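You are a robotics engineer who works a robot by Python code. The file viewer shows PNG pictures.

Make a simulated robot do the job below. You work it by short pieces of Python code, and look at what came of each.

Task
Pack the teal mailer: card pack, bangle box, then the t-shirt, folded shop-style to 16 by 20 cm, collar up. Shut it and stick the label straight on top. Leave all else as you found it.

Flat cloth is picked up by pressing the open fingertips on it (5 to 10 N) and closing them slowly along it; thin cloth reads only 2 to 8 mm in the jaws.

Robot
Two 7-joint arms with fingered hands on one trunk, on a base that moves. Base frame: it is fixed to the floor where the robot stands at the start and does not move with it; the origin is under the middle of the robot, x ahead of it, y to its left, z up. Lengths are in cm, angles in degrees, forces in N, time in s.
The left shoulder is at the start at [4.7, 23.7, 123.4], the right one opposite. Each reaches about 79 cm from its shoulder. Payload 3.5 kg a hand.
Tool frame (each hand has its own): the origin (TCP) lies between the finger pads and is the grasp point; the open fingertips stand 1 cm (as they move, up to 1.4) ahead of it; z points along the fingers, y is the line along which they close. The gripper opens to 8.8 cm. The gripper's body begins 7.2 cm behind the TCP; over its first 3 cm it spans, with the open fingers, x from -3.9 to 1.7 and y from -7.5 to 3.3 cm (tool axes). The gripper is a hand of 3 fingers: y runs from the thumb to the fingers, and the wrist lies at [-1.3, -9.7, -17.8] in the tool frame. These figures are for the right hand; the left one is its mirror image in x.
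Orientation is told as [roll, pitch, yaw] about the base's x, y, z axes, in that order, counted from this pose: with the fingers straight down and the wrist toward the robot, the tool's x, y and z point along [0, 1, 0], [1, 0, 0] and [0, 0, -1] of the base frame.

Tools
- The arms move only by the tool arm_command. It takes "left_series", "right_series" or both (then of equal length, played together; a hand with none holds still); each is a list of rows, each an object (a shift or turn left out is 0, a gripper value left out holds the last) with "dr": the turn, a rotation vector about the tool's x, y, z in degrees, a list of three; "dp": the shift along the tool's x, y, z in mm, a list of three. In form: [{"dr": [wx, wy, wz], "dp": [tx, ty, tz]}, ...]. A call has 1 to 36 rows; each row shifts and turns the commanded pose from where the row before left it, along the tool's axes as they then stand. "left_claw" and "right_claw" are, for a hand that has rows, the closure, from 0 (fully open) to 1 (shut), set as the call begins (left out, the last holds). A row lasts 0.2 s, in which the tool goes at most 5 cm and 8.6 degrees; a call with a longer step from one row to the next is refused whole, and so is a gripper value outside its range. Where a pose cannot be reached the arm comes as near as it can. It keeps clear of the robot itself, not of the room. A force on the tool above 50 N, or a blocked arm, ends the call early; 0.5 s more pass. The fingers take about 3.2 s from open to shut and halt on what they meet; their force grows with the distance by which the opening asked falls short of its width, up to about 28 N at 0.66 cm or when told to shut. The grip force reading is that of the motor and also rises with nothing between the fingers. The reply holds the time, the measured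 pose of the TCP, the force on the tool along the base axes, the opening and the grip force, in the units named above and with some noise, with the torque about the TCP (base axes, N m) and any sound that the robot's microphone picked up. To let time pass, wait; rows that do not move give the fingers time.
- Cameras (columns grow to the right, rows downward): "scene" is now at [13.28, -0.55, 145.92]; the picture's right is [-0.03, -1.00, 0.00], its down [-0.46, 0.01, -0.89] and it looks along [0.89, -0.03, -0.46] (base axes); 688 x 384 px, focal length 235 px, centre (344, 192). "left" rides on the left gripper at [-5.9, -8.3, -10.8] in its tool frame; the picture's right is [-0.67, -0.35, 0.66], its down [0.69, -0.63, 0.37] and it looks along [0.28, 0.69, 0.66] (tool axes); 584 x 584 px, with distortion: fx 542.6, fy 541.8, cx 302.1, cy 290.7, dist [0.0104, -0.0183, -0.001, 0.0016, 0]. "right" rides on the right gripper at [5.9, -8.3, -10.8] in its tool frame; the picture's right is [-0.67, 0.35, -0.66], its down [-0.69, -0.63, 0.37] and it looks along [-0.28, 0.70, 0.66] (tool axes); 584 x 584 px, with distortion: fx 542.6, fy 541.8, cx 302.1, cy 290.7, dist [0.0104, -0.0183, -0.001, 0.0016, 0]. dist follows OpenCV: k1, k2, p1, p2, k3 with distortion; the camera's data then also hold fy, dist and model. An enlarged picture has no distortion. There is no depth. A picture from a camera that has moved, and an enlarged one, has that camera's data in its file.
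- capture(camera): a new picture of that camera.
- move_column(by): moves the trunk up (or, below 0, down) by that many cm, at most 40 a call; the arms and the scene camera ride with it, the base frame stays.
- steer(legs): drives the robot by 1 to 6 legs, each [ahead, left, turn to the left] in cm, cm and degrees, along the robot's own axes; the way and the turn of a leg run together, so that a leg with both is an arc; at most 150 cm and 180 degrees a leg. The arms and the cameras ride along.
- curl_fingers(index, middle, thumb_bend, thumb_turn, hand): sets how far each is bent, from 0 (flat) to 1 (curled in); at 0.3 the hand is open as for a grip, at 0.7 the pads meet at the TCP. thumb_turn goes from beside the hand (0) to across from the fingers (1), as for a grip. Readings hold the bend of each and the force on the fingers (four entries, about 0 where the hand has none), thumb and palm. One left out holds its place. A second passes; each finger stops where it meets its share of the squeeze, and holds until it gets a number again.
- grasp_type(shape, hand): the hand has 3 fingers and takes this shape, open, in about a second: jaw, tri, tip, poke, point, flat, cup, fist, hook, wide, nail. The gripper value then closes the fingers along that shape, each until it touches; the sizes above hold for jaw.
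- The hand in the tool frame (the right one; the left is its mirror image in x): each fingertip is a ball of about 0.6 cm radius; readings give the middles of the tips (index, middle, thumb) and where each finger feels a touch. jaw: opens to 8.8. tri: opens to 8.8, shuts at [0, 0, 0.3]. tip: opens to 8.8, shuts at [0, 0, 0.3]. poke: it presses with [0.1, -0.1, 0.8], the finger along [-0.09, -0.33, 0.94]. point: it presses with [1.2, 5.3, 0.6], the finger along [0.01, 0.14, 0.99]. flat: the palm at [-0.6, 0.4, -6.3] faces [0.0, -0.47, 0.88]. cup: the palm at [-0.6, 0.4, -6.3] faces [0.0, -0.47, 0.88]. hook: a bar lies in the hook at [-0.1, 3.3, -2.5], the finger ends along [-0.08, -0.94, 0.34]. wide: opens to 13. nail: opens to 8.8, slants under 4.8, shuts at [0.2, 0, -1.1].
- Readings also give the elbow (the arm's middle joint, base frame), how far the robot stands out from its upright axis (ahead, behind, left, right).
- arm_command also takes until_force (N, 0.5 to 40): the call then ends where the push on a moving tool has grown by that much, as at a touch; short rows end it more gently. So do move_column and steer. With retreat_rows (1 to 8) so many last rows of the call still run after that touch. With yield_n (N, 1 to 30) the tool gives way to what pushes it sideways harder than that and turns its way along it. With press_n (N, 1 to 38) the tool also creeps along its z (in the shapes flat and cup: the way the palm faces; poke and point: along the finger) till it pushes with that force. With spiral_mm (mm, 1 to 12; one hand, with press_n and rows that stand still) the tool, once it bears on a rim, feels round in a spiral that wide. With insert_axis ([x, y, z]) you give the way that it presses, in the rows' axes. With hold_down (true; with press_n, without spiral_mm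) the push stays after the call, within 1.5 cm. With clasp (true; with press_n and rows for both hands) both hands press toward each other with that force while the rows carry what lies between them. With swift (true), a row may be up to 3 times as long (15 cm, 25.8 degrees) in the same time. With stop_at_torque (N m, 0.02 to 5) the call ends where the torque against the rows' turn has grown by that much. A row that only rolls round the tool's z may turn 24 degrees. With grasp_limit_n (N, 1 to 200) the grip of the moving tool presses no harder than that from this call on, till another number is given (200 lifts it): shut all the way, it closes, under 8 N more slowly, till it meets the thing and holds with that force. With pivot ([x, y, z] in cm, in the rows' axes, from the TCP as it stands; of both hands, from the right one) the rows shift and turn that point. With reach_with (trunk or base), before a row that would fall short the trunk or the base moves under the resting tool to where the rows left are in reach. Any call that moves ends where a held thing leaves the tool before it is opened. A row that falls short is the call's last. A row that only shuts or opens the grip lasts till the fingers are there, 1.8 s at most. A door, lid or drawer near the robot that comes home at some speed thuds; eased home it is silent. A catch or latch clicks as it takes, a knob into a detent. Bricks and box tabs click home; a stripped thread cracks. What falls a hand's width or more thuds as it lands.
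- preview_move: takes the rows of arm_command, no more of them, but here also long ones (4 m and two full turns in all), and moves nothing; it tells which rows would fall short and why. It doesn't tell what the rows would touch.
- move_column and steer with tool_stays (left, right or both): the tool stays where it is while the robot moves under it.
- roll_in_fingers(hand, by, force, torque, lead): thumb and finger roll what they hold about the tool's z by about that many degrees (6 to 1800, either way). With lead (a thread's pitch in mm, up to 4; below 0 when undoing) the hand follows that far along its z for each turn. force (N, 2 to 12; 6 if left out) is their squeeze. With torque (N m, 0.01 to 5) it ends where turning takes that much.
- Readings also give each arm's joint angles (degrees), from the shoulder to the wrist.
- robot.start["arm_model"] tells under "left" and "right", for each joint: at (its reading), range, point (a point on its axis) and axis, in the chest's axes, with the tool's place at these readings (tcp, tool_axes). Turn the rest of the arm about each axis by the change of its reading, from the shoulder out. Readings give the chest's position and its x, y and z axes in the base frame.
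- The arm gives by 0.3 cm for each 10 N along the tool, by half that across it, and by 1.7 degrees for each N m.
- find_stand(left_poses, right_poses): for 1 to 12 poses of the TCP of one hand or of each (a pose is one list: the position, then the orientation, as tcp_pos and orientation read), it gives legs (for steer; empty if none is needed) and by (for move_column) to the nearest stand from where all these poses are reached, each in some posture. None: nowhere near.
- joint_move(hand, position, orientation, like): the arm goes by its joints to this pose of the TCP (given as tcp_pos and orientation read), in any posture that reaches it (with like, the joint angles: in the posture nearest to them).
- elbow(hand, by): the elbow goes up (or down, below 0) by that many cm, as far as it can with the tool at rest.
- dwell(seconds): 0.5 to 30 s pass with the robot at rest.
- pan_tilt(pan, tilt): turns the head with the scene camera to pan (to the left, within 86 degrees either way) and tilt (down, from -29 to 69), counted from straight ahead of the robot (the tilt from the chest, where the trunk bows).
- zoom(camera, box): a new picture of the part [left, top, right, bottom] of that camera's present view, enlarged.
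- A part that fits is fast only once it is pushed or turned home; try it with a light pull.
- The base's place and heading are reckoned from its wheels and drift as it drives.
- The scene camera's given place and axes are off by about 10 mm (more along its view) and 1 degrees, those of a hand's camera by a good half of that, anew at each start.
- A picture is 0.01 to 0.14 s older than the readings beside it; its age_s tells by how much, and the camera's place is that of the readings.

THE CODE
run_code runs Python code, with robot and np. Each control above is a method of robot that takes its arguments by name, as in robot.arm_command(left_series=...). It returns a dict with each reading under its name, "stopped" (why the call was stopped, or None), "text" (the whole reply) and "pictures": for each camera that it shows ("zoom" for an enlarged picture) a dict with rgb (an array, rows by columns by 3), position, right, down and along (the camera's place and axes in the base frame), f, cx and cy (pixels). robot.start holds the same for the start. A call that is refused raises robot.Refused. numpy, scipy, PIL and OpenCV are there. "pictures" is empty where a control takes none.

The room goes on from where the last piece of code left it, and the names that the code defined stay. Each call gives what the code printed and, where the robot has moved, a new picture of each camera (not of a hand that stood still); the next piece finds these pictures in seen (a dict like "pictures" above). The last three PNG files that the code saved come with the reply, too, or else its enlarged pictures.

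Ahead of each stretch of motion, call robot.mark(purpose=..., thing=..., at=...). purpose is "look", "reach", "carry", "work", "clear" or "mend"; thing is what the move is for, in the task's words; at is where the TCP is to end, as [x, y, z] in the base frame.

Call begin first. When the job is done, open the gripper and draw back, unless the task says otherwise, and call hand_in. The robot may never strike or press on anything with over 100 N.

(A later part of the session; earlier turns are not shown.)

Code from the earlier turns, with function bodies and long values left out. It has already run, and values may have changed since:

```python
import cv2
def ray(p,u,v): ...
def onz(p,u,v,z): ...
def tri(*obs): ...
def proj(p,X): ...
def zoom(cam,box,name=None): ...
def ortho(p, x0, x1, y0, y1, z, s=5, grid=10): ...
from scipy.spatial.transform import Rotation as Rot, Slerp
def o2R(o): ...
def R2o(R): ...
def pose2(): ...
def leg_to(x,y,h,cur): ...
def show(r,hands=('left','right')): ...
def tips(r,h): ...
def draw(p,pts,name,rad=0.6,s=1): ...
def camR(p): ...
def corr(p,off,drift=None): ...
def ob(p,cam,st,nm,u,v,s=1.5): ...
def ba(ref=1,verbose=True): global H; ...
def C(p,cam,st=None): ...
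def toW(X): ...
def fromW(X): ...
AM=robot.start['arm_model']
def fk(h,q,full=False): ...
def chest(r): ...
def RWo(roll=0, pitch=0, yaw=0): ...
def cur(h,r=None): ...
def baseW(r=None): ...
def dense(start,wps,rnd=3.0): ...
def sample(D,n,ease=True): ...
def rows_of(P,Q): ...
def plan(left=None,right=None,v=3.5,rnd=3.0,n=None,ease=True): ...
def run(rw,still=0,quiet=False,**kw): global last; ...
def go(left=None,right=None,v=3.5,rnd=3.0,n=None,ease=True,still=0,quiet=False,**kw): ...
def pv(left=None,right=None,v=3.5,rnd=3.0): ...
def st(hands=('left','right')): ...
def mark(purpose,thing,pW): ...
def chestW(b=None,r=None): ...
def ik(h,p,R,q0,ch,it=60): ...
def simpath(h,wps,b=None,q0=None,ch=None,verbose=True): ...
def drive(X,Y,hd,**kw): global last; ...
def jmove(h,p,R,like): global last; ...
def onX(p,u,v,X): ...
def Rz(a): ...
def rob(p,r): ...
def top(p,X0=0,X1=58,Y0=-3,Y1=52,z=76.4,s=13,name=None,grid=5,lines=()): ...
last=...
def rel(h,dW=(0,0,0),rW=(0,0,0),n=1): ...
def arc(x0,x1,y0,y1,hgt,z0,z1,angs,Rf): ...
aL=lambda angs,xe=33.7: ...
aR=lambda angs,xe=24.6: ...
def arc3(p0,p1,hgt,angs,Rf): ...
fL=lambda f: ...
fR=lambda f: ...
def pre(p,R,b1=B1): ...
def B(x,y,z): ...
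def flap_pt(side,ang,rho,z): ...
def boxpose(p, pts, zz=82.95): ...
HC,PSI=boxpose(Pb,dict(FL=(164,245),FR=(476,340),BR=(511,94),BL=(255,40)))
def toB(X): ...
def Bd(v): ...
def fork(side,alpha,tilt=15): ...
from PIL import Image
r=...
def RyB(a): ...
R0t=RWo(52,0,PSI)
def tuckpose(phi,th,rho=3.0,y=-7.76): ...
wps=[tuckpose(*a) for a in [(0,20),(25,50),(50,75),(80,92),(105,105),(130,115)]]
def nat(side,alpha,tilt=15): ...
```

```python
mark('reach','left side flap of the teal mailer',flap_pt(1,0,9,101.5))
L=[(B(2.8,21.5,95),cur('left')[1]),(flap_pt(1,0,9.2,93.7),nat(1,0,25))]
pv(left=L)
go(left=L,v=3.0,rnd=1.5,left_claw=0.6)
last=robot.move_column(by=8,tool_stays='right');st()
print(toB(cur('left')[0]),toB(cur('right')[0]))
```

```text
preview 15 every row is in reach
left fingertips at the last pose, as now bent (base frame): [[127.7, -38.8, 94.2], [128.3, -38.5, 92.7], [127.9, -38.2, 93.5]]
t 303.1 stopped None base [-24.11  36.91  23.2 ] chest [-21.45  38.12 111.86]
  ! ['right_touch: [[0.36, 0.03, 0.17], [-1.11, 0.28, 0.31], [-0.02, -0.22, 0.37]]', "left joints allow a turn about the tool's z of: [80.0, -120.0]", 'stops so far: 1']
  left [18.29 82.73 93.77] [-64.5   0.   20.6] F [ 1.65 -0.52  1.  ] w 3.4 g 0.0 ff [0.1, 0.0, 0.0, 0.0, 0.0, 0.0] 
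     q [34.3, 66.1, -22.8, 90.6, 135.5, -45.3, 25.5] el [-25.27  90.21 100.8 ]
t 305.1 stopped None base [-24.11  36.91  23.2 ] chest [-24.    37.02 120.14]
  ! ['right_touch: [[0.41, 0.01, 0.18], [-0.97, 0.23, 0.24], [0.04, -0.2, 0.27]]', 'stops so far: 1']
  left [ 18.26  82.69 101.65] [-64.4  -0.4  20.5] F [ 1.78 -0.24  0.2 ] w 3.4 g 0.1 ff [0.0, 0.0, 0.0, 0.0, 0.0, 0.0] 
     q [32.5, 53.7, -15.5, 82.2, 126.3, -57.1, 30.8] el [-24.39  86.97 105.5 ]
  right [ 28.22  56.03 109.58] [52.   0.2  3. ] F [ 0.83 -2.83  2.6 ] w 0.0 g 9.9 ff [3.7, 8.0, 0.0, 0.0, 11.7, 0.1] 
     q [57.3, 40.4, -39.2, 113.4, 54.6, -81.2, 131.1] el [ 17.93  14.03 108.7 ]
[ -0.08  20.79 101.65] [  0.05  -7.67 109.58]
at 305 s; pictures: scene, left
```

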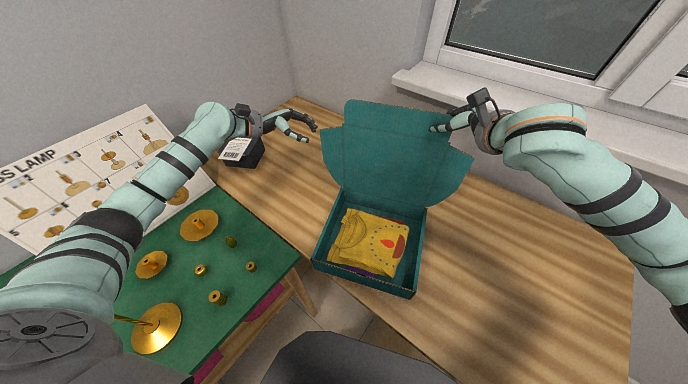

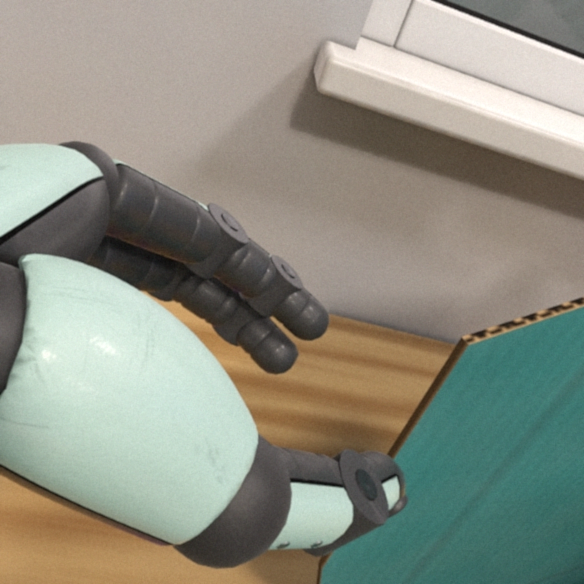

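```python
wps=[tuckpose(*a) for a in [(0,18),(12,35),(27,52),(48,75)]]
simpath('right',wps)
pv(right=wps,rnd=0.5)
mark('work','tuck flap of the teal mailer',wps[-1][0])
go(right=wps,v=3.0,rnd=0.5,right_claw=1.0,grasp_limit_n=200,still=2)
print(last['text'][-1200:])
zoom('scene',[290,70,530,310],'z.png')
```

```text
right [ 28.2   55.93 109.6 ] err 0.01 q [ 53.  47. -41. 111.  45. -48. 101.] sh [-10.  17. 121.] el [ 17.  10. 109.] wr [ 22.  38. 116.]
right [ 27.62  55.71 109.53] err 0.02 q [ 43.  42. -37. 114.  22. -39.  95.] sh [-10.  17. 120.] el [ 14.  10. 104.] wr [ 20.  37. 112.]
right [ 26.93  55.46 109.27] err 0.03 q [ 34.  35. -33. 113.  -2. -23.  87.] sh [-10.  17. 120.] el [11. 11. 99.] wr [ 19.  37. 108.]
right [ 26.11  55.16 108.61] err 0.03 q [ 24.  19. -22. 104. -29.  10.  67.] sh [-10.  17. 120.] el [ 4. 15. 94.] wr [ 20.  37. 102.]
preview 13 every row is in reach
right fingertips at the last pose, as now bent (base frame): [[102.3, -49.6, 109.1], [102.1, -51.1, 109.0], [102.0, -49.8, 108.0]]
t 309.6 stopped None base [-24.11  36.91  23.2 ] chest [-24.02  37.05 120.13]
  ! ['left_mean force: [0.12, -1.81, -0.02]', 'right_mean force: [-2.38, -0.34, 0.69]', 'right_touch: [[0.65, 0.48, 0.33], [-0.72, -0.37, 0.09], [0.17, -0.2, 0.23]]', "right joints allow a turn about the tool's z of: [70.0, -230.0]", 'stops so far: 1']
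  right [ 26.15  55.21 108.71] [ 50.4 -74.3  21.7] F [ 0.2  -2.25  1.2 ] w 0.0 g 27.9 ff [28.9, 5.3, 0.0, 0.0, 35.2, 0.0] 
     q [24.3, 20.1, -22.8, 105.2, -27.5, 7.6, 67.6] el [ 4.43 14.12 93.8 ]
.55, 1.0]
left_finger forces: [0.0, 0.0, 0.0, 0.0, 0.0, 0.0]
left_fingertips: [[-0.43, 2.44, 0.45], [0.92, 2.28, 0.37], [-0.04, -2.44, 0.27]]
left_joint angles: [32.5, 53.8, -15.5, 82.3, 126.3, -57.0, 30.9]
left_elbow: [126.7, 4.5, 105.6]
right_tcp_pos: [101.9, -49.9, 108.71]
right_orientation: [50.4, -74.3, -60.7]
right_wrist_force: [-2.2, -0.5, 1.2]
right_mean force: [-2.38, -0.34, 0.69]
right_wrist_torque: [0.29, 0.4, 0.3]
right_width: 0.0
right_gripper_force: 27.9
right_shape: jaw
right_bend: [0.69, 0.73, 0.71, 1.0]
right_finger forces: [28.9, 5.3, 0.0, 0.0, 35.2, 0.0]
right_fingertips: [[0.53, 0.67, 0.28], [-0.84, -0.1, 0.08], [0.36, -0.48, 0.18]]
right_touch: [[0.65, 0.48, 0.33], [-0.72, -0.37, 0.09], [0.17, -0.2, 0.23]]
right_joint angles: [24.3, 20.1, -22.8, 105.2, -27.5, 7.6, 67.6]
right_elbow: [58.3, -33.8, 93.8]
right joints allow a turn about the tool's z of: [70.0, -230.0]
trunk travel left (down, up): [-27.7, 17.8]
robot x, y, heading: [77.12, -2.5, -59.2]
stands out: [62.0, 24.0, 54.0, 39.0]
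chest position: [77.27, -2.57, 120.13]
chest axes: [[0.5082, -0.8568, -0.0874], [0.8601, 0.5102, -0.0009], [0.0454, -0.0747, 0.9962]]
head pan, tilt: [14.9, 47.9]
stops so far: 1
at 310 s; pictures: scene, right, z.png
```

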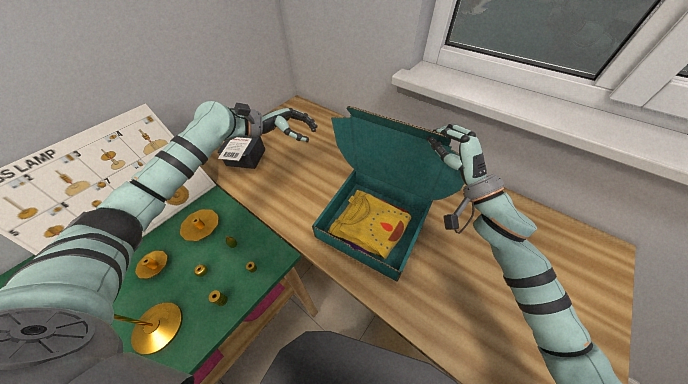

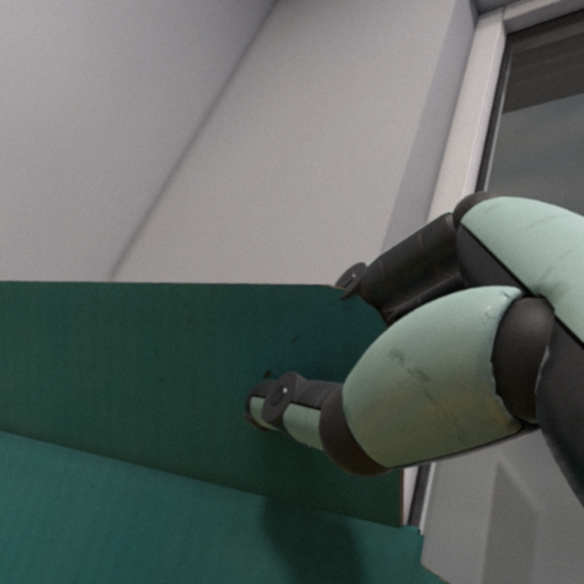

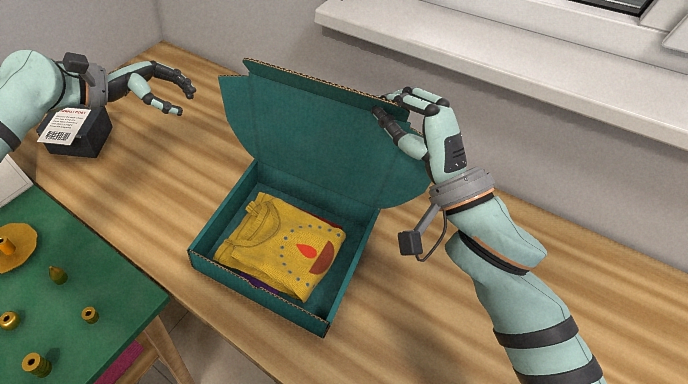

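```python
z1=zoom('scene',[300,160,440,300],'z1.png')
z2=zoom('scene',[320,80,480,220],'z2.png')
pl=robot.capture(camera='left')['pictures']['left'];Image.fromarray(pl['rgb']).save('z3.png')
print(z1['rgb'].shape,z2['rgb'].shape)
```

```text
(384, 688, 3) (384, 688, 3)
at 310 s; pictures: z1.png, z2.png, z3.png
```

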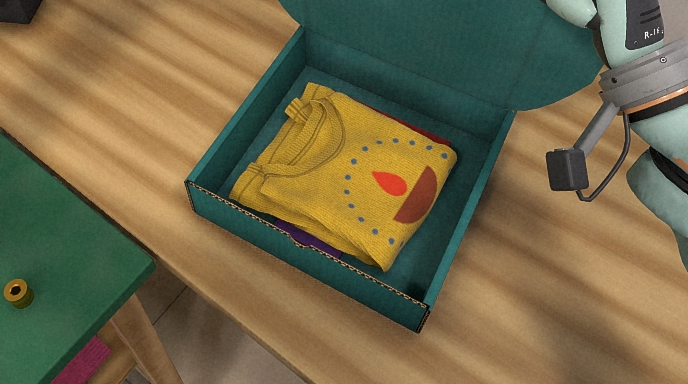

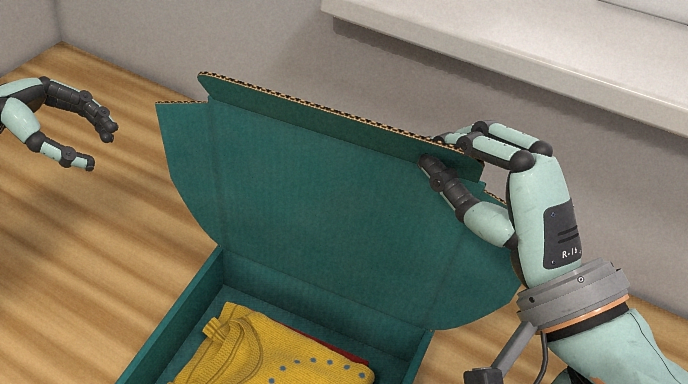

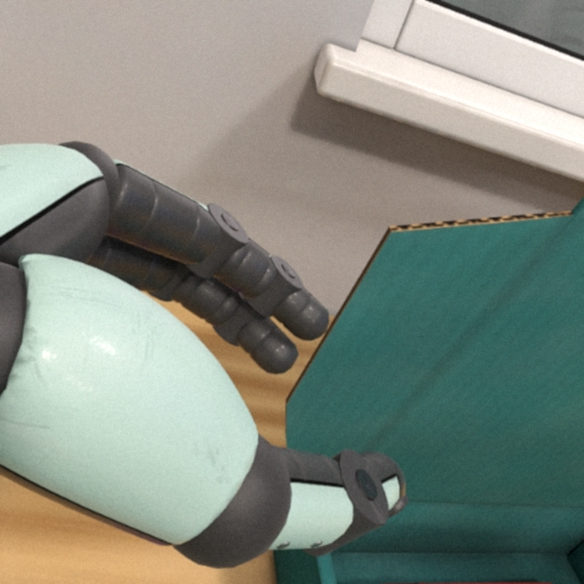

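```python
from scipy.optimize import least_squares
HC,PSI=boxpose(C(z1,'scene'),dict(FL=(186,181),FR=(430,308),BR=(516,111),BL=(301,25)));print(HC,PSI)
# lid model: u along lid from hinge, y, w = inward normal
def lidf(lam):
    a=np.radians(lam);return np.array([-np.cos(a),0,np.sin(a)]),np.array([-np.sin(a),0,-np.cos(a)])
def LP(lam,u,y,w=0.0):
    e,n=lidf(lam);v=e*u+n*w;return B(v[0],y,82.95+v[2])
def TP(lam,phi,r,y): return LP(lam,23.65+r*np.cos(np.radians(phi)),y,r*np.sin(np.radians(phi)))
def FP(lam,side,ang,rho,u): return LP(lam,u,side*(11.7+rho*np.cos(np.radians(ang))),rho*np.sin(np.radians(ang)))
def pr(p,X): return proj(p,fromW(np.array(X)).reshape(-1,3))
c2=C(z2,'scene');cl=C(pl,'left')
print('flap corner tri',toB(toW(tri([(c2,156,102),(cl,390,229)])[0])) if False else '')
for lam in [84,87,90,93,96]:
    print(lam,pr(c2,FP(lam,1,0,5.8,20.95)).round(),pr(cl,FP(lam,1,0,5.8,20.95)).round(),pr(c2,LP(lam,23.65,10.9)).round(),pr(c2,LP(lam,23.65,-10.9)).round(),[pr(c2,TP(lam,f,6.3,0)).round().tolist() for f in (40,55,70)])
print(toB(cur('right')[0]),toB(cur('left')[0]))
```

```text
corners [[5.55, 73.06], [9.42, 47.66], [33.28, 51.12], [29.45, 76.78]] res 0.08 centre [19.4  62.15]
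[31.27 63.94  0.  ] 8.564103220839932
flap corner tri 
84 [[167.  90.]] [[376. 197.]] [[228.  85.]] [[481. 163.]] [[[333.0, 105.0]], [[325.0, 127.0]], [[319.0, 149.0]]]
87 [[173.  83.]] [[369. 181.]] [[235.  77.]] [[486. 153.]] [[[341.0, 90.0]], [[333.0, 113.0]], [[327.0, 134.0]]]
90 [[179.  77.]] [[362. 168.]] [[241.  70.]] [[490. 143.]] [[[349.0, 77.0]], [[341.0, 99.0]], [[334.0, 121.0]]]
93 [[185.  72.]] [[354. 157.]] [[248.  63.]] [[494. 135.]] [[[357.0, 65.0]], [[349.0, 86.0]], [[341.0, 108.0]]]
96 [[190.  67.]] [[347. 149.]] [[254.  58.]] [[497. 128.]] [[[364.0, 54.0]], [[356.0, 75.0]], [[349.0, 97.0]]]
[ -6.36  -7.87 108.71] [-10.09  20.53 101.75]
at 310 s; pictures: none, as the robot has not moved
```

```python
def model_lines(lam,phi,aL=0,aR=0):
    Ls=[[LP(lam,0,11.7),LP(lam,23.65,11.7),LP(lam,23.65,-11.7),LP(lam,0,-11.7)],
        [TP(lam,phi,0,10.9),TP(lam,phi,6.3,10.9),TP(lam,phi,6.3,-10.9),TP(lam,phi,0,-10.9)],
        [B(-24.05,12.9,82.95),B(-24.05,-12.9,82.95),B(0.1,-12.9,82.95),B(0.1,12.9,82.95),B(-24.05,12.9,82.95)]]
    for s,a in((1,aL),(-1,aR)): Ls.append([FP(lam,s,a,0,22.6),FP(lam,s,a,5.8,20.95),FP(lam,s,a,5.8,10.35),FP(lam,s,a,0,0.5)])
    return Ls
def overlay(p,Ls,name,sc=1.5):
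    im=cv2.resize(p['rgb'],None,fx=sc,fy=sc,interpolation=cv2.INTER_CUBIC).copy()
    for L in Ls:
        L=np.array(L);D=np.concatenate([np.linspace(L[i],L[i+1],14) for i in range(len(L)-1)])
        ok=((fromW(D)-p['position'])@p['along'])>1
        for u,v in pr(p,D)[ok]:
            if abs(u)<3000 and abs(v)<3000: cv2.circle(im,(int((u+.5)*sc),int((v+.5)*sc)),1,(255,0,0),-1)
    Image.fromarray(im).save(name)
def segd(p,A,Bp,uv):
    a,b=pr(p,[A,Bp]);d=(b-a)/np.linalg.norm(b-a);return np.cross(d,np.array(uv)-a)
def res(x):
    lam,phi,aL=x
    return np.r_[pr(c2,FP(lam,1,aL,5.8,20.95))[0]-[156,102],(pr(cl,FP(lam,1,aL,5.8,20.95))[0]-[390,229])/2,
      [segd(c2,TP(lam,phi,6.3,10),TP(lam,phi,6.3,-10),q) for q in[(215,76),(335,113),(440,144)]],
      [segd(c2,TP(lam,phi,0,10),TP(lam,phi,0,-10),q) for q in[(211,98),(400,157)]]]
s=least_squares(res,[80,35,0]);print(s.x,s.fun.round(1))
pright=robot.capture(camera='right')['pictures']['right']
overlay(c2,model_lines(s.x[0],s.x[1],s.x[2]),'o1.png');overlay(C(pright,'right'),model_lines(s.x[0],s.x[1],s.x[2]),'o2.png',1.2)
```

```text
[79.33 27.19  1.21] [ 0.9  0.8 -1.1  0.3 -0.1  0.5 -0.3  0.4 -0.3]
at 310 s; pictures: o1.png, o2.png
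```

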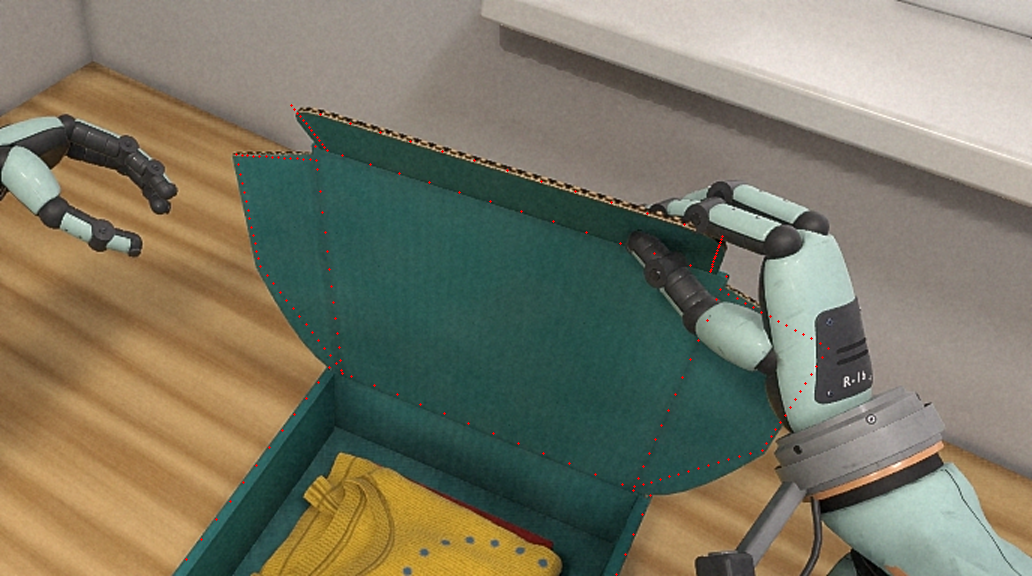

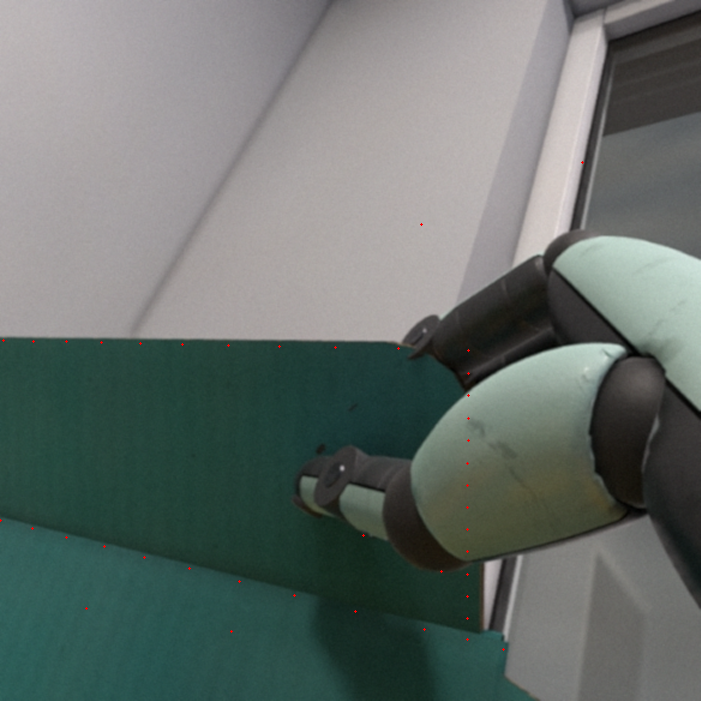

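```python
R0t=RWo(52,0,PSI)
def tk(lam,phi,th,rho=3.2,y=-7.87): return TP(lam,phi,rho,y),RyB(-th)@R0t
pn,Rn=cur('right')
def blend(R1,R2,f): return Slerp([0,1],Rot.from_matrix([R1,R2]))(f).as_matrix()
dR=Rn@tk(79.3,27,75)[1].T
A=[(85,42,79,0.7),(91,58,84,0.35),(95,80,92,0.0)]
wps=[(tk(*a[:3])[0],blend(np.eye(3),dR,a[3])@tk(*a[:3])[1]) for a in A]
print([toB(w[0]).round(2) for w in wps], toB(tk(79.3,27,75)[0]))
simpath('right',wps+[tk(97,105,103),tk(97,135,120)])
mark('work','tuck flap of the teal mailer',wps[-1][0])
go(right=wps,v=2.0,rnd=0.5,until_force=32,still=2)
print(last['right_wrist_torque'])
z2=zoom('scene',[300,80,520,300],'z2.png')
overlay(C(z2,'scene'),model_lines(95,80),'o1.png')
```

```text
[array([ -4.4 ,  -7.87, 108.69]), array([ -2.27,  -7.87, 108.34]), array([ -1.03,  -7.87, 107.34])] [ -6.35  -7.87 108.72]
right [ 28.09  55.5  108.69] err 0.01 q [ 25.  15. -18. 100. -31.  14.  61.] sh [-10.  17. 120.] el [ 4. 17. 93.] wr [ 21.  38. 101.]
right [ 30.19  55.82 108.34] err 0.02 q [ 26.   9. -13.  93. -35.  23.  51.] sh [-10.  17. 120.] el [ 3. 20. 93.] wr [ 23.  39. 100.]
right [ 31.42  56.   107.34] err 0.02 q [ 27.   3.  -8.  85. -39.  36.  36.] sh [-10.  17. 120.] el [ 2. 22. 93.] wr [24. 40. 97.]
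right [ 32.16  56.11 105.98] err 0.03 q [ 31.   2.  -5.  72. -42.  56.  19.] sh [-10.  17. 120.] el [ 4. 24. 94.] wr [27. 40. 94.]
right [ 32.8   56.21 104.45] err 0.03 q [ 42.   5.  -5.  49. -47.  86.  -8.] sh [-10.  17. 120.] el [ 8. 25. 97.] wr [31. 41. 91.]
t 312.5 stopped None base [-24.11  36.9   23.2 ] chest [-24.05  37.04 120.12]
  ! ['left_mean force: [-0.2, -1.7, 0.06]', 'right_mean force: [-3.29, -0.45, 4.26]', 'right_touch: [[0.6, 0.43, 0.19], [-0.86, -0.13, 0.2], [0.03, -0.18, 0.26]]', "right joints allow a turn about the tool's z of: [20.0, -190.0]", 'stops so far: 1']
  right [ 31.39  55.92 107.51] [-142.5  -87.6 -156.8] F [ 0.24 -3.46  4.2 ] w 0.0 g 27.5 ff [25.3, 7.5, 0.0, 0.0, 31.7, 0.1] 
     q [26.5, 1.8, -7.0, 85.1, -40.6, 36.8, 36.3] el [ 1.51 22.48 92.8 ]
[0.26, 0.42, 0.5]
at 313 s; pictures: scene, right, z2.png, o1.png
```

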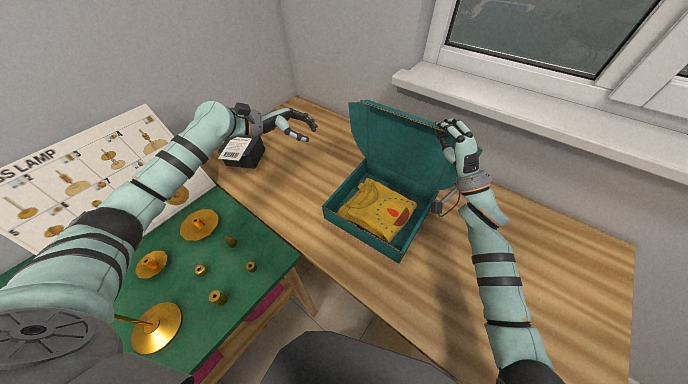

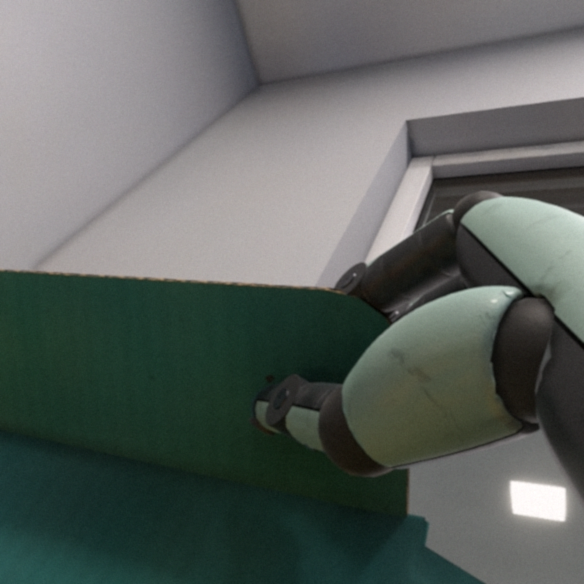

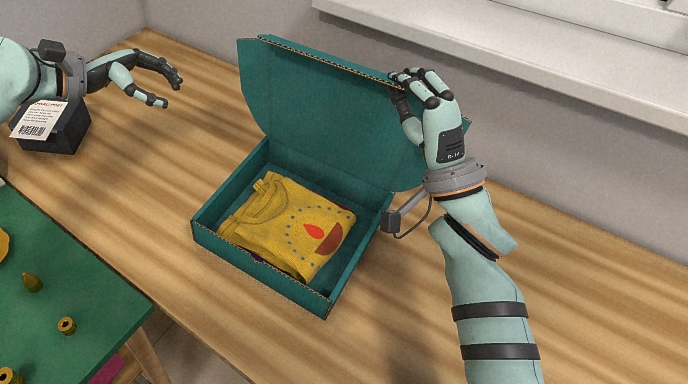

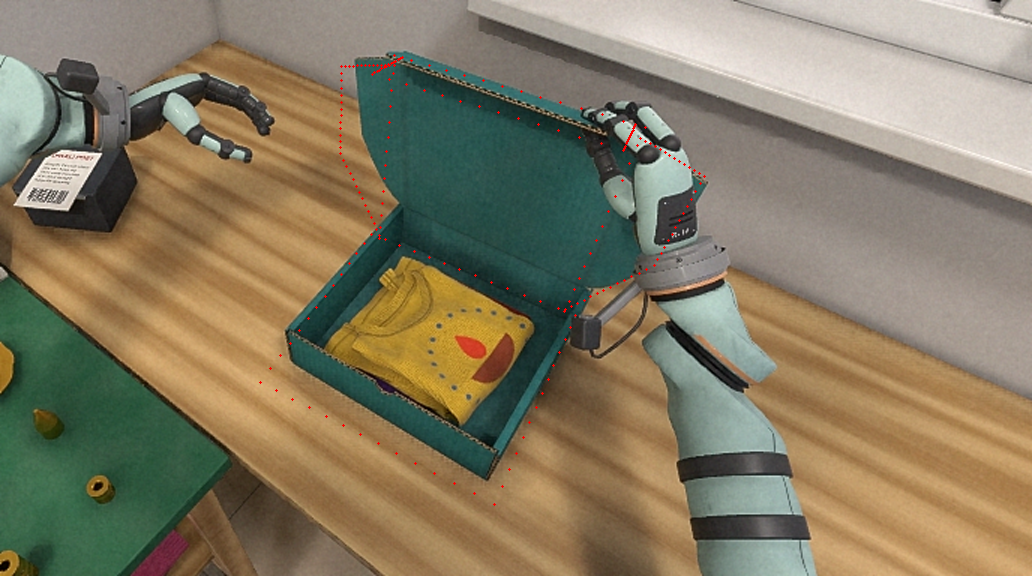

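```python
z1=zoom('scene',[315,155,445,275],'z1.png')
z2=zoom('scene',[340,85,480,185],'z2.png')
pl=robot.capture(camera='left')['pictures']['left'];Image.fromarray(pl['rgb']).save('z3.png')
```

```text
at 313 s; pictures: z1.png, z2.png, z3.png
```

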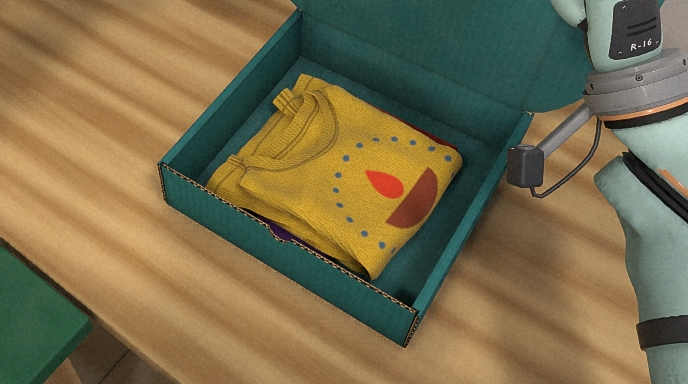

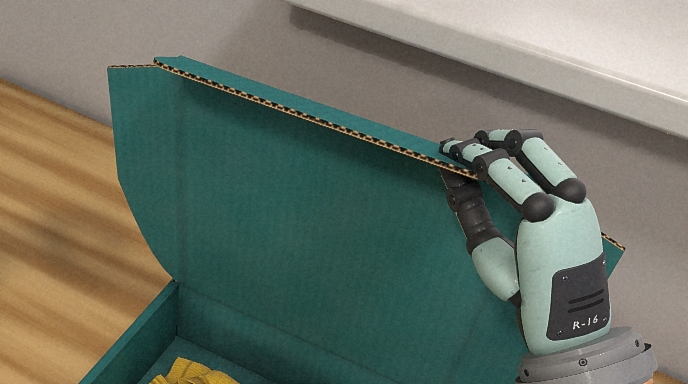

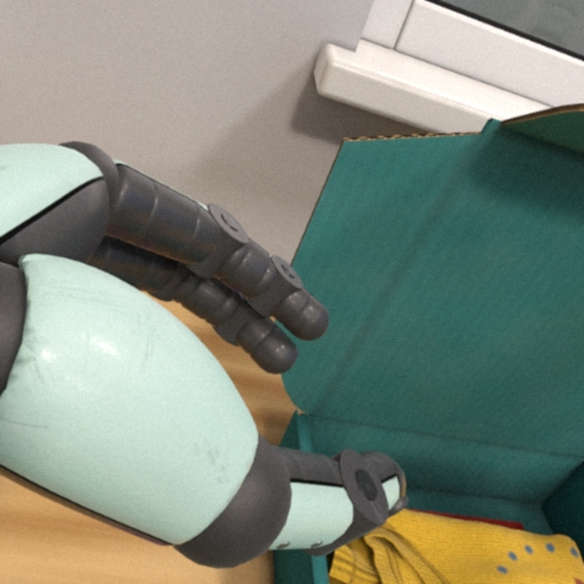

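```python
c1=C(z1,'scene');c2=C(z2,'scene');cl=C(pl,'left')
HC,PSI=boxpose(c1,dict(FL=(158,163),FR=(418,313),BR=(534,113),BL=(297,9)));print(HC,PSI)
def res(x):
    lam,phi,aL=x
    return np.r_[pr(c2,FP(lam,1,aL,5.8,20.95))[0]-[108,67],(pr(cl,FP(lam,1,aL,5.8,20.95))[0]-[344,139])/2,pr(c2,FP(lam,-1,0,5.8,20.95))[0]-[626,248],
      [segd(c2,TP(lam,phi,6.3,10),TP(lam,phi,6.3,-10),q) for q in[(180,71),(310,118),(440,164)]],
      [segd(c2,TP(lam,phi,0,10),TP(lam,phi,0,-10),q) for q in[(183,57),(400,128)]]]
s=least_squares(res,[85,65,0]);print(s.x,s.fun.round(1))
overlay(c2,model_lines(*s.x),'o1.png');overlay(c1,model_lines(*s.x)+[[B(-24.05,12.9,76.1),B(-24.05,-12.9,76.1),B(0.1,-12.9,76.1)]],'o2.png');overlay(cl,model_lines(*s.x),'o3.png',1.2)
print(toB(cur('right')[0]),toB(cur('left')[0]))
```

```text
corners [[12.06, 75.42], [13.93, 49.76], [37.94, 51.19], [35.9, 76.97]] res 0.21 centre [24.93 63.33]
[36.9  64.16  0.  ] 3.975006062951259
[82.21 56.43  3.32] [-0.7 -1.   1.   0.3 -3.  -2.  -1.3  0.3  0.9  1.2 -1.5]
[ -6.07  -7.84 107.51] [-17.29  19.81 101.76]
at 313 s; pictures: o1.png, o2.png, o3.png
```

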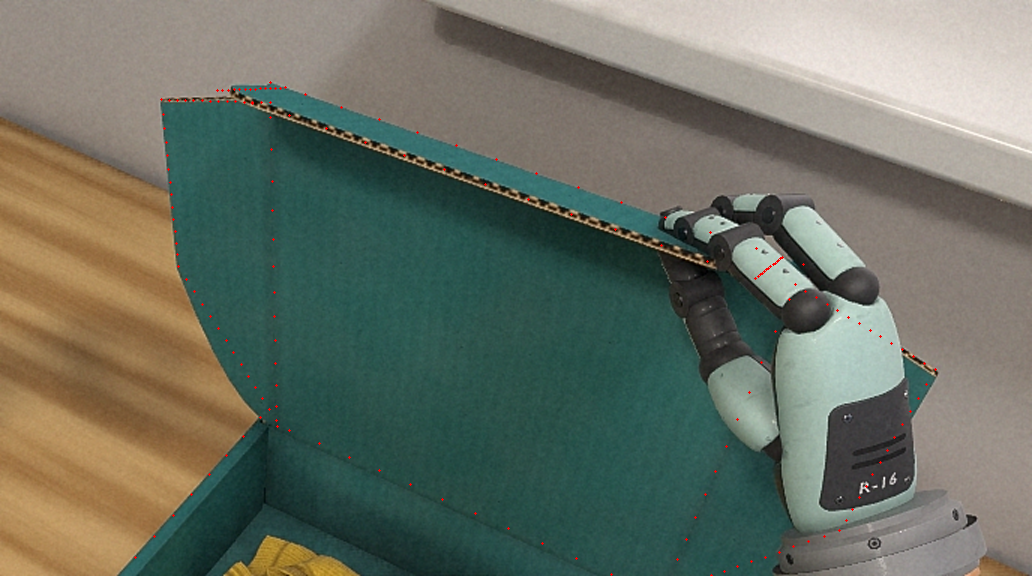

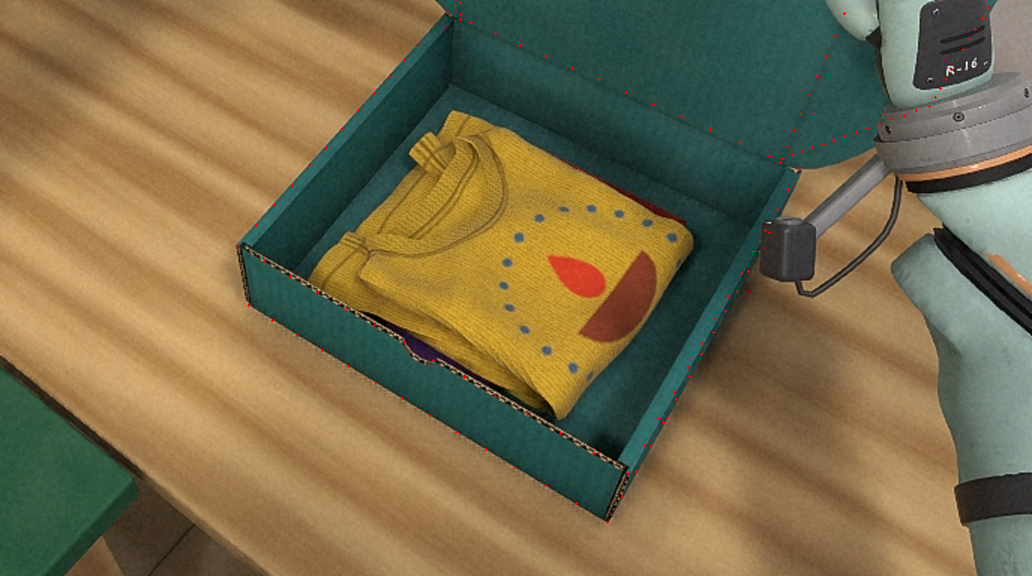

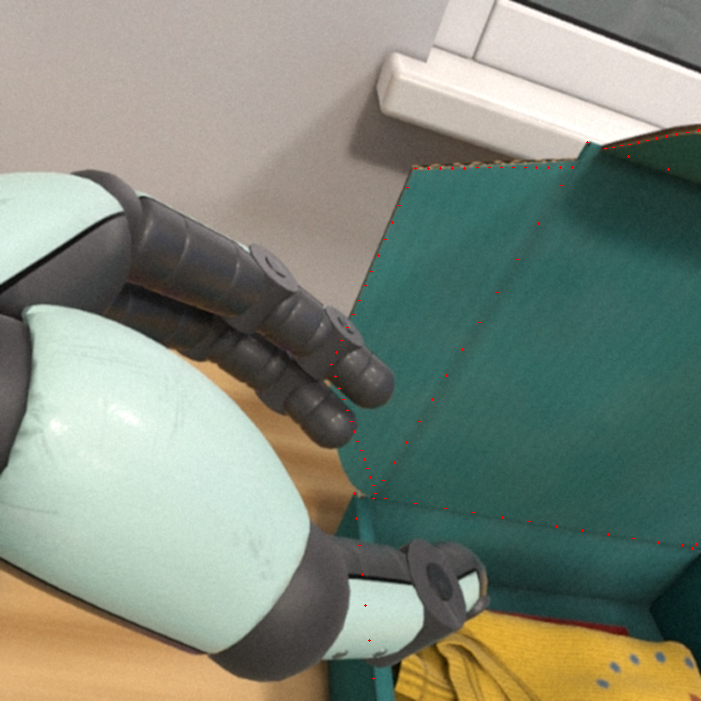

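```python
R0t=RWo(52,0,PSI)
pn,Rn=cur('right');dR=Rn@tk(82.2,56.4,92)[1].T
print(toB(tk(82.2,56.4,92)[0]),toB(pn))
A=[(83,80,97,0.6),(83,105,109,0.3),(82,138,126,0.0)]
wps=[(tk(*a[:3])[0],blend(np.eye(3),dR,a[3])@tk(*a[:3])[1]) for a in A]
print([toB(w[0]).round(2) for w in wps])
simpath('right',wps)
for p,R in wps: print('wr',toB(p+R@[-1.3,-9.7,-17.8]).round(1),'cam',toB(p+R@[5.9,-8.3,-10.8]).round(1))
r=pv(right=wps,rnd=0.5)
if 'every row' in r['text']:
    mark('work','tuck flap of the teal mailer',wps[-1][0])
    go(right=wps,v=2.0,rnd=0.5,until_force=30,still=2)
    print(last['right_wrist_torque'])
    z2=zoom('scene',[310,85,510,275],'z2.png')
    overlay(C(z2,'scene'),model_lines(82,138),'o1.png')
    pl=robot.capture(camera='left')['pictures']['left'];overlay(C(pl,'left'),model_lines(82,138),'o3.png',1.2)
```

```text
[ -6.09  -7.87 107.77] [ -6.07  -7.84 107.51]
[array([ -6.08,  -7.87, 106.59]), array([ -5.85,  -7.87, 105.22]), array([ -5.08,  -7.87, 103.72])]
right [ 31.38  55.89 106.59] err 0.01 q [ 27.   0.  -5.  80. -42.  45.  27.] sh [-10.  17. 120.] el [ 1. 24. 93.] wr [25. 40. 96.]
right [ 31.61  55.91 105.22] err 0.03 q [ 31.   0.  -3.  69. -45.  64.   9.] sh [-10.  17. 120.] el [ 3. 24. 94.] wr [27. 41. 93.]
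right [ 32.38  55.96 103.72] err 0.03 q [ 42.   4.  -4.  46. -50.  92. -18.] sh [-10.  17. 120.] el [ 8. 26. 97.] wr [31. 41. 90.]
wr [-14.  -23.   95.6] cam [-16.  -13.2  96.9]
wr [-11.7 -22.8  92.8] cam [-13.7 -12.9  93.7]
wr [ -7.4 -22.7  90. ] cam [ -9.3 -12.7  90.4]
preview 7 every row is in reach
right fingertips at the last pose, as now bent (base frame): [[103.9, -55.4, 104.0], [103.2, -56.9, 104.3], [103.8, -56.3, 103.3]]
t 315.2 stopped None base [-24.11  36.91  23.2 ] chest [-24.17  37.08 120.12]
  ! ['left_mean force: [-0.68, -1.72, 0.42]', 'right_mean force: [0.15, 0.11, 10.36]', 'right_touch: [[0.46, 0.09, 0.25], [-1.02, 0.29, 0.52], [-0.32, -0.13, 0.11]]', "right joints allow a turn about the tool's z of: [50.0, -150.0]", 'stops so far: 1']
  right [ 32.31  56.11 104.02] [-128.6  -53.3 -175.9] F [-0.21 -0.07 10.4 ] w 0.0 g 28.3 ff [16.9, 13.0, 0.1, 0.0, 22.9, 0.1] 
     q [41.8, 4.0, -4.6, 46.8, -49.9, 91.2, -18.3] el [ 7.87 25.56 97.4 ]
[-0.27, -0.06, 0.42]
at 315 s; pictures: scene, right, z2.png, o1.png, o3.png
```

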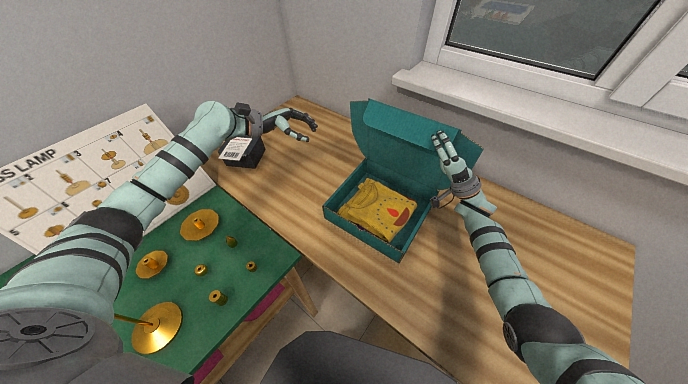

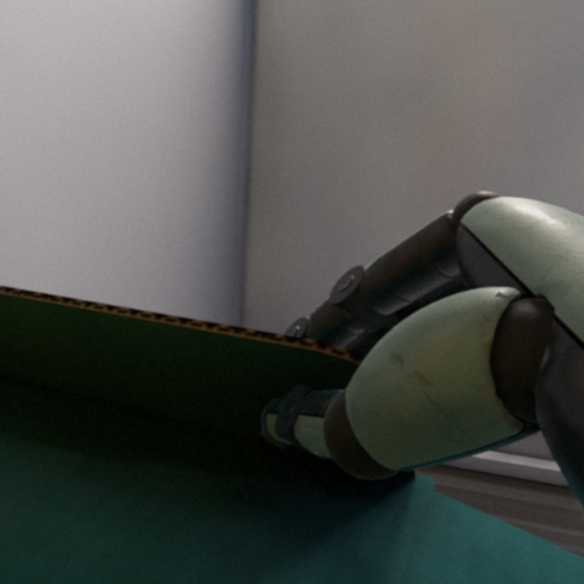

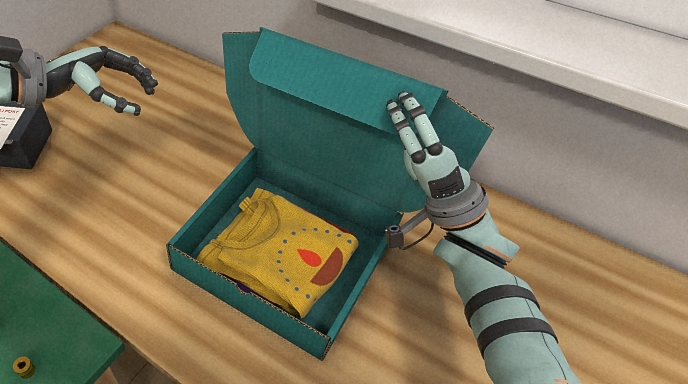

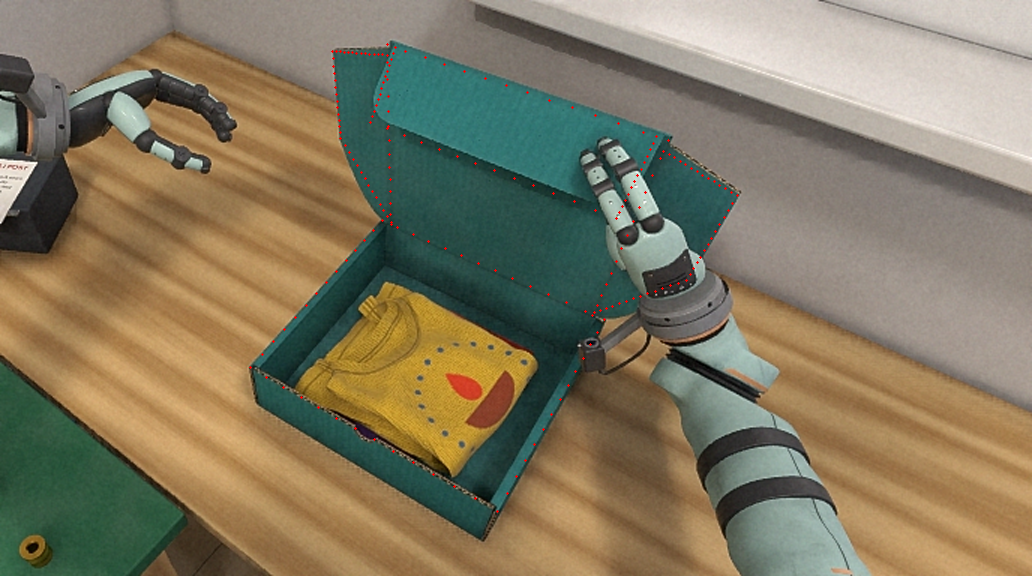

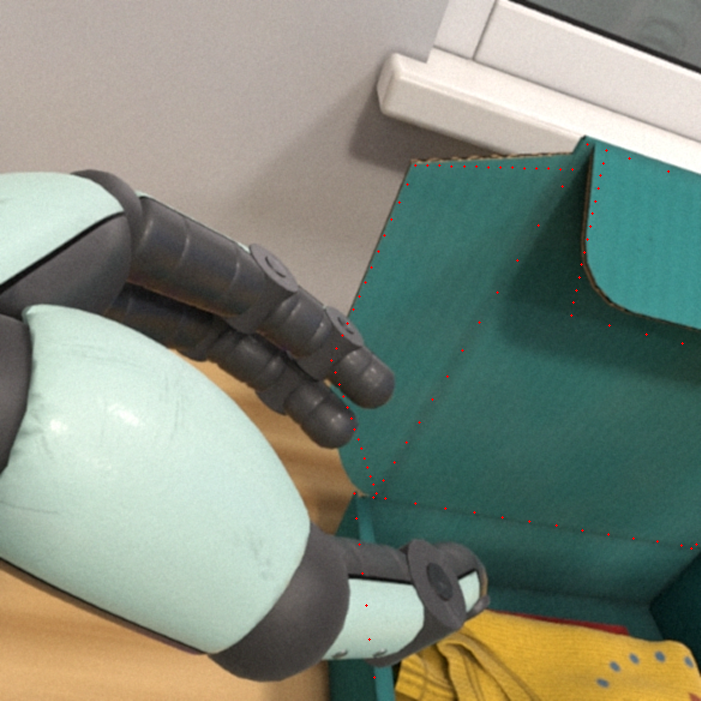

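```python
wps=[tk(83,102,108)]
mark('work','tuck flap of the teal mailer',wps[-1][0])
go(right=wps,v=2.0,rnd=0.5,still=3)
print(last['right_wrist_torque'])
z2=zoom('scene',[310,85,510,275],'z2.png')
overlay(C(z2,'scene'),model_lines(83,102),'o1.png')
pl=robot.capture(camera='left')['pictures']['left'];overlay(C(pl,'left'),model_lines(83,102),'o3.png',1.2)
```

```text
t 317.1 stopped None base [-24.11  36.9   23.2 ] chest [-24.07  37.08 120.12]
  ! ['left_mean force: [-0.46, -1.79, 0.5]', 'right_mean force: [-0.57, 0.0, 3.82]', 'right_touch: [[0.46, 0.1, 0.18], [-0.88, 0.11, 0.36], [-0.18, -0.17, 0.21]]', "right joints allow a turn about the tool's z of: [30.0, -160.0]", 'stops so far: 1']
  right [ 31.69  55.86 105.18] [-127.2  -72.4 -176.6] F [ 0.01 -0.71  4.  ] w 0.0 g 28.1 ff [15.6, 11.2, 0.0, 0.0, 24.1, 0.1] 
     q [29.8, 0.2, -3.6, 71.5, -43.5, 59.6, 10.5] el [ 2.51 23.96 93.6 ]
[0.16, -0.1, 0.06]
at 317 s; pictures: scene, right, z2.png, o1.png, o3.png
```

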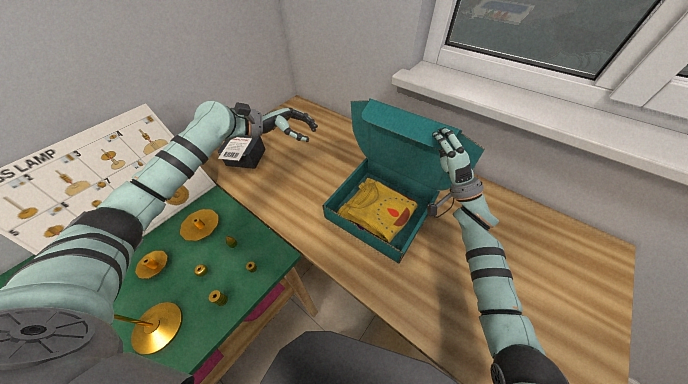

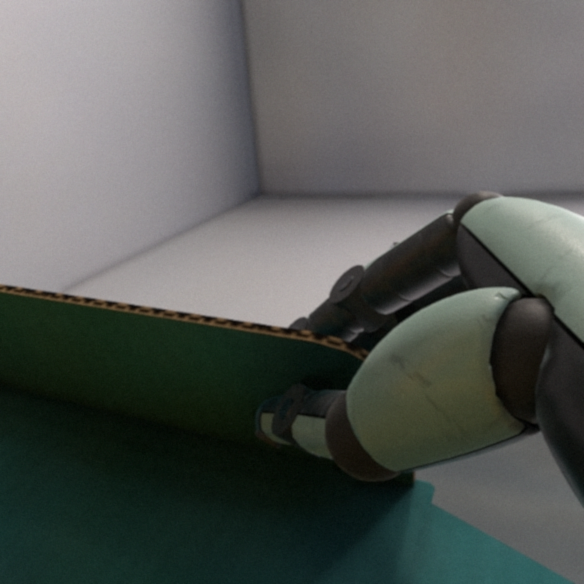

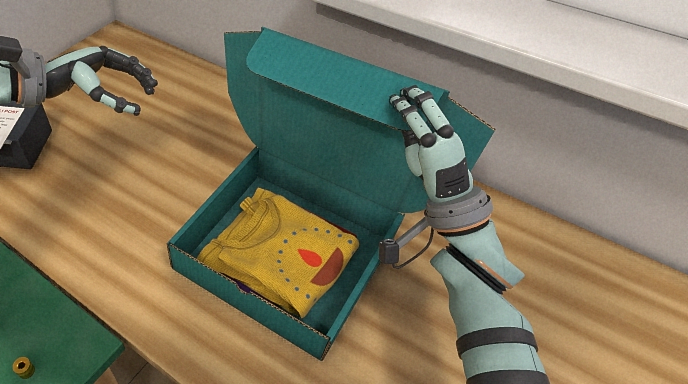

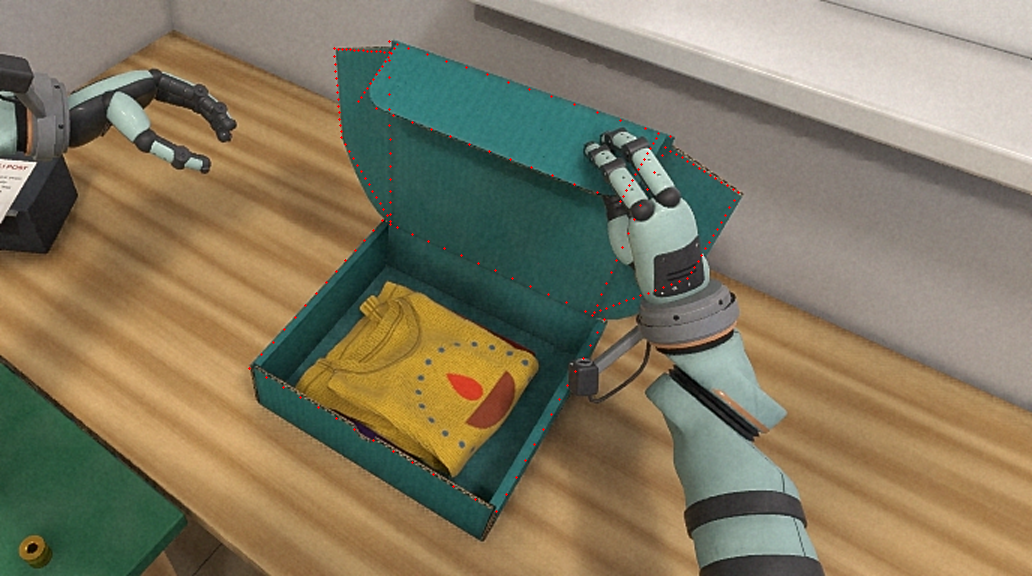

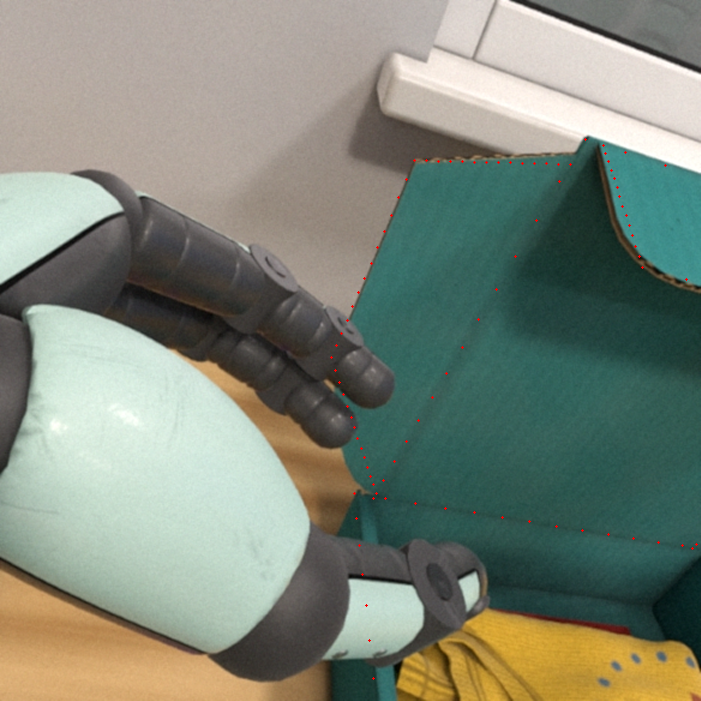

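```python
p0,R0=cur('right')
Rp=Rz(4)@RyB(-100)@R0t
wps=[(p0+[-1.2,0.1,0.8],RyB(-103)@R0t),(p0+[-10.5,0.9,0.75],Rp)]
simpath('right',wps)
mark('carry','teal mailer',wps[-1][0])
go(right=wps,v=1.6,rnd=0.8,still=2)
print(last['right_wrist_torque'])
z1=zoom('scene',[290,90,500,300],'z1.png')
pl=robot.capture(camera='left')['pictures']['left'];Image.fromarray(pl['rgb']).save('z3.png')
```

```text
right [ 30.49  55.96 105.98] err 0.01 q [ 26.  -1.  -5.  78. -43.  51.  17.] sh [-10.  17. 120.] el [ 1. 24. 93.] wr [24. 41. 94.]
right [ 21.19  56.76 105.93] err 0.02 q [ 13.  -4. -15.  96. -45.  42.  23.] sh [-11.  17. 120.] el [-6. 22. 91.] wr [15. 41. 95.]
t 328.6 stopped None base [-24.11  36.91  23.2 ] chest [-23.96  37.18 120.12]
  ! ['left_mean force: [-0.59, -1.8, 0.88]', 'right_mean force: [-1.0, -1.9, 0.28]', 'right_touch: [[0.41, -0.02, 0.19], [-0.93, 0.6, 0.6], [-0.36, -0.08, 0.16]]', "right joints allow a turn about the tool's z of: [0.0, -90.0]", 'stops so far: 1']
  right [ 35.55  64.47 109.6 ] [ 3.4  4.  -6.6] F [ 1.43 -2.11  0.  ] w 0.0 g 27.8 ff [13.2, 14.4, 0.0, 0.0, 27.7, 0.0] 
     q [94.4, -1.6, -19.7, 31.4, 45.7, -112.7, 100.5] el [ 11.73  39.37 120.9 ]
[0.03, -0.35, 0.18]
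at 329 s; pictures: scene, right, z1.png, z3.png
```

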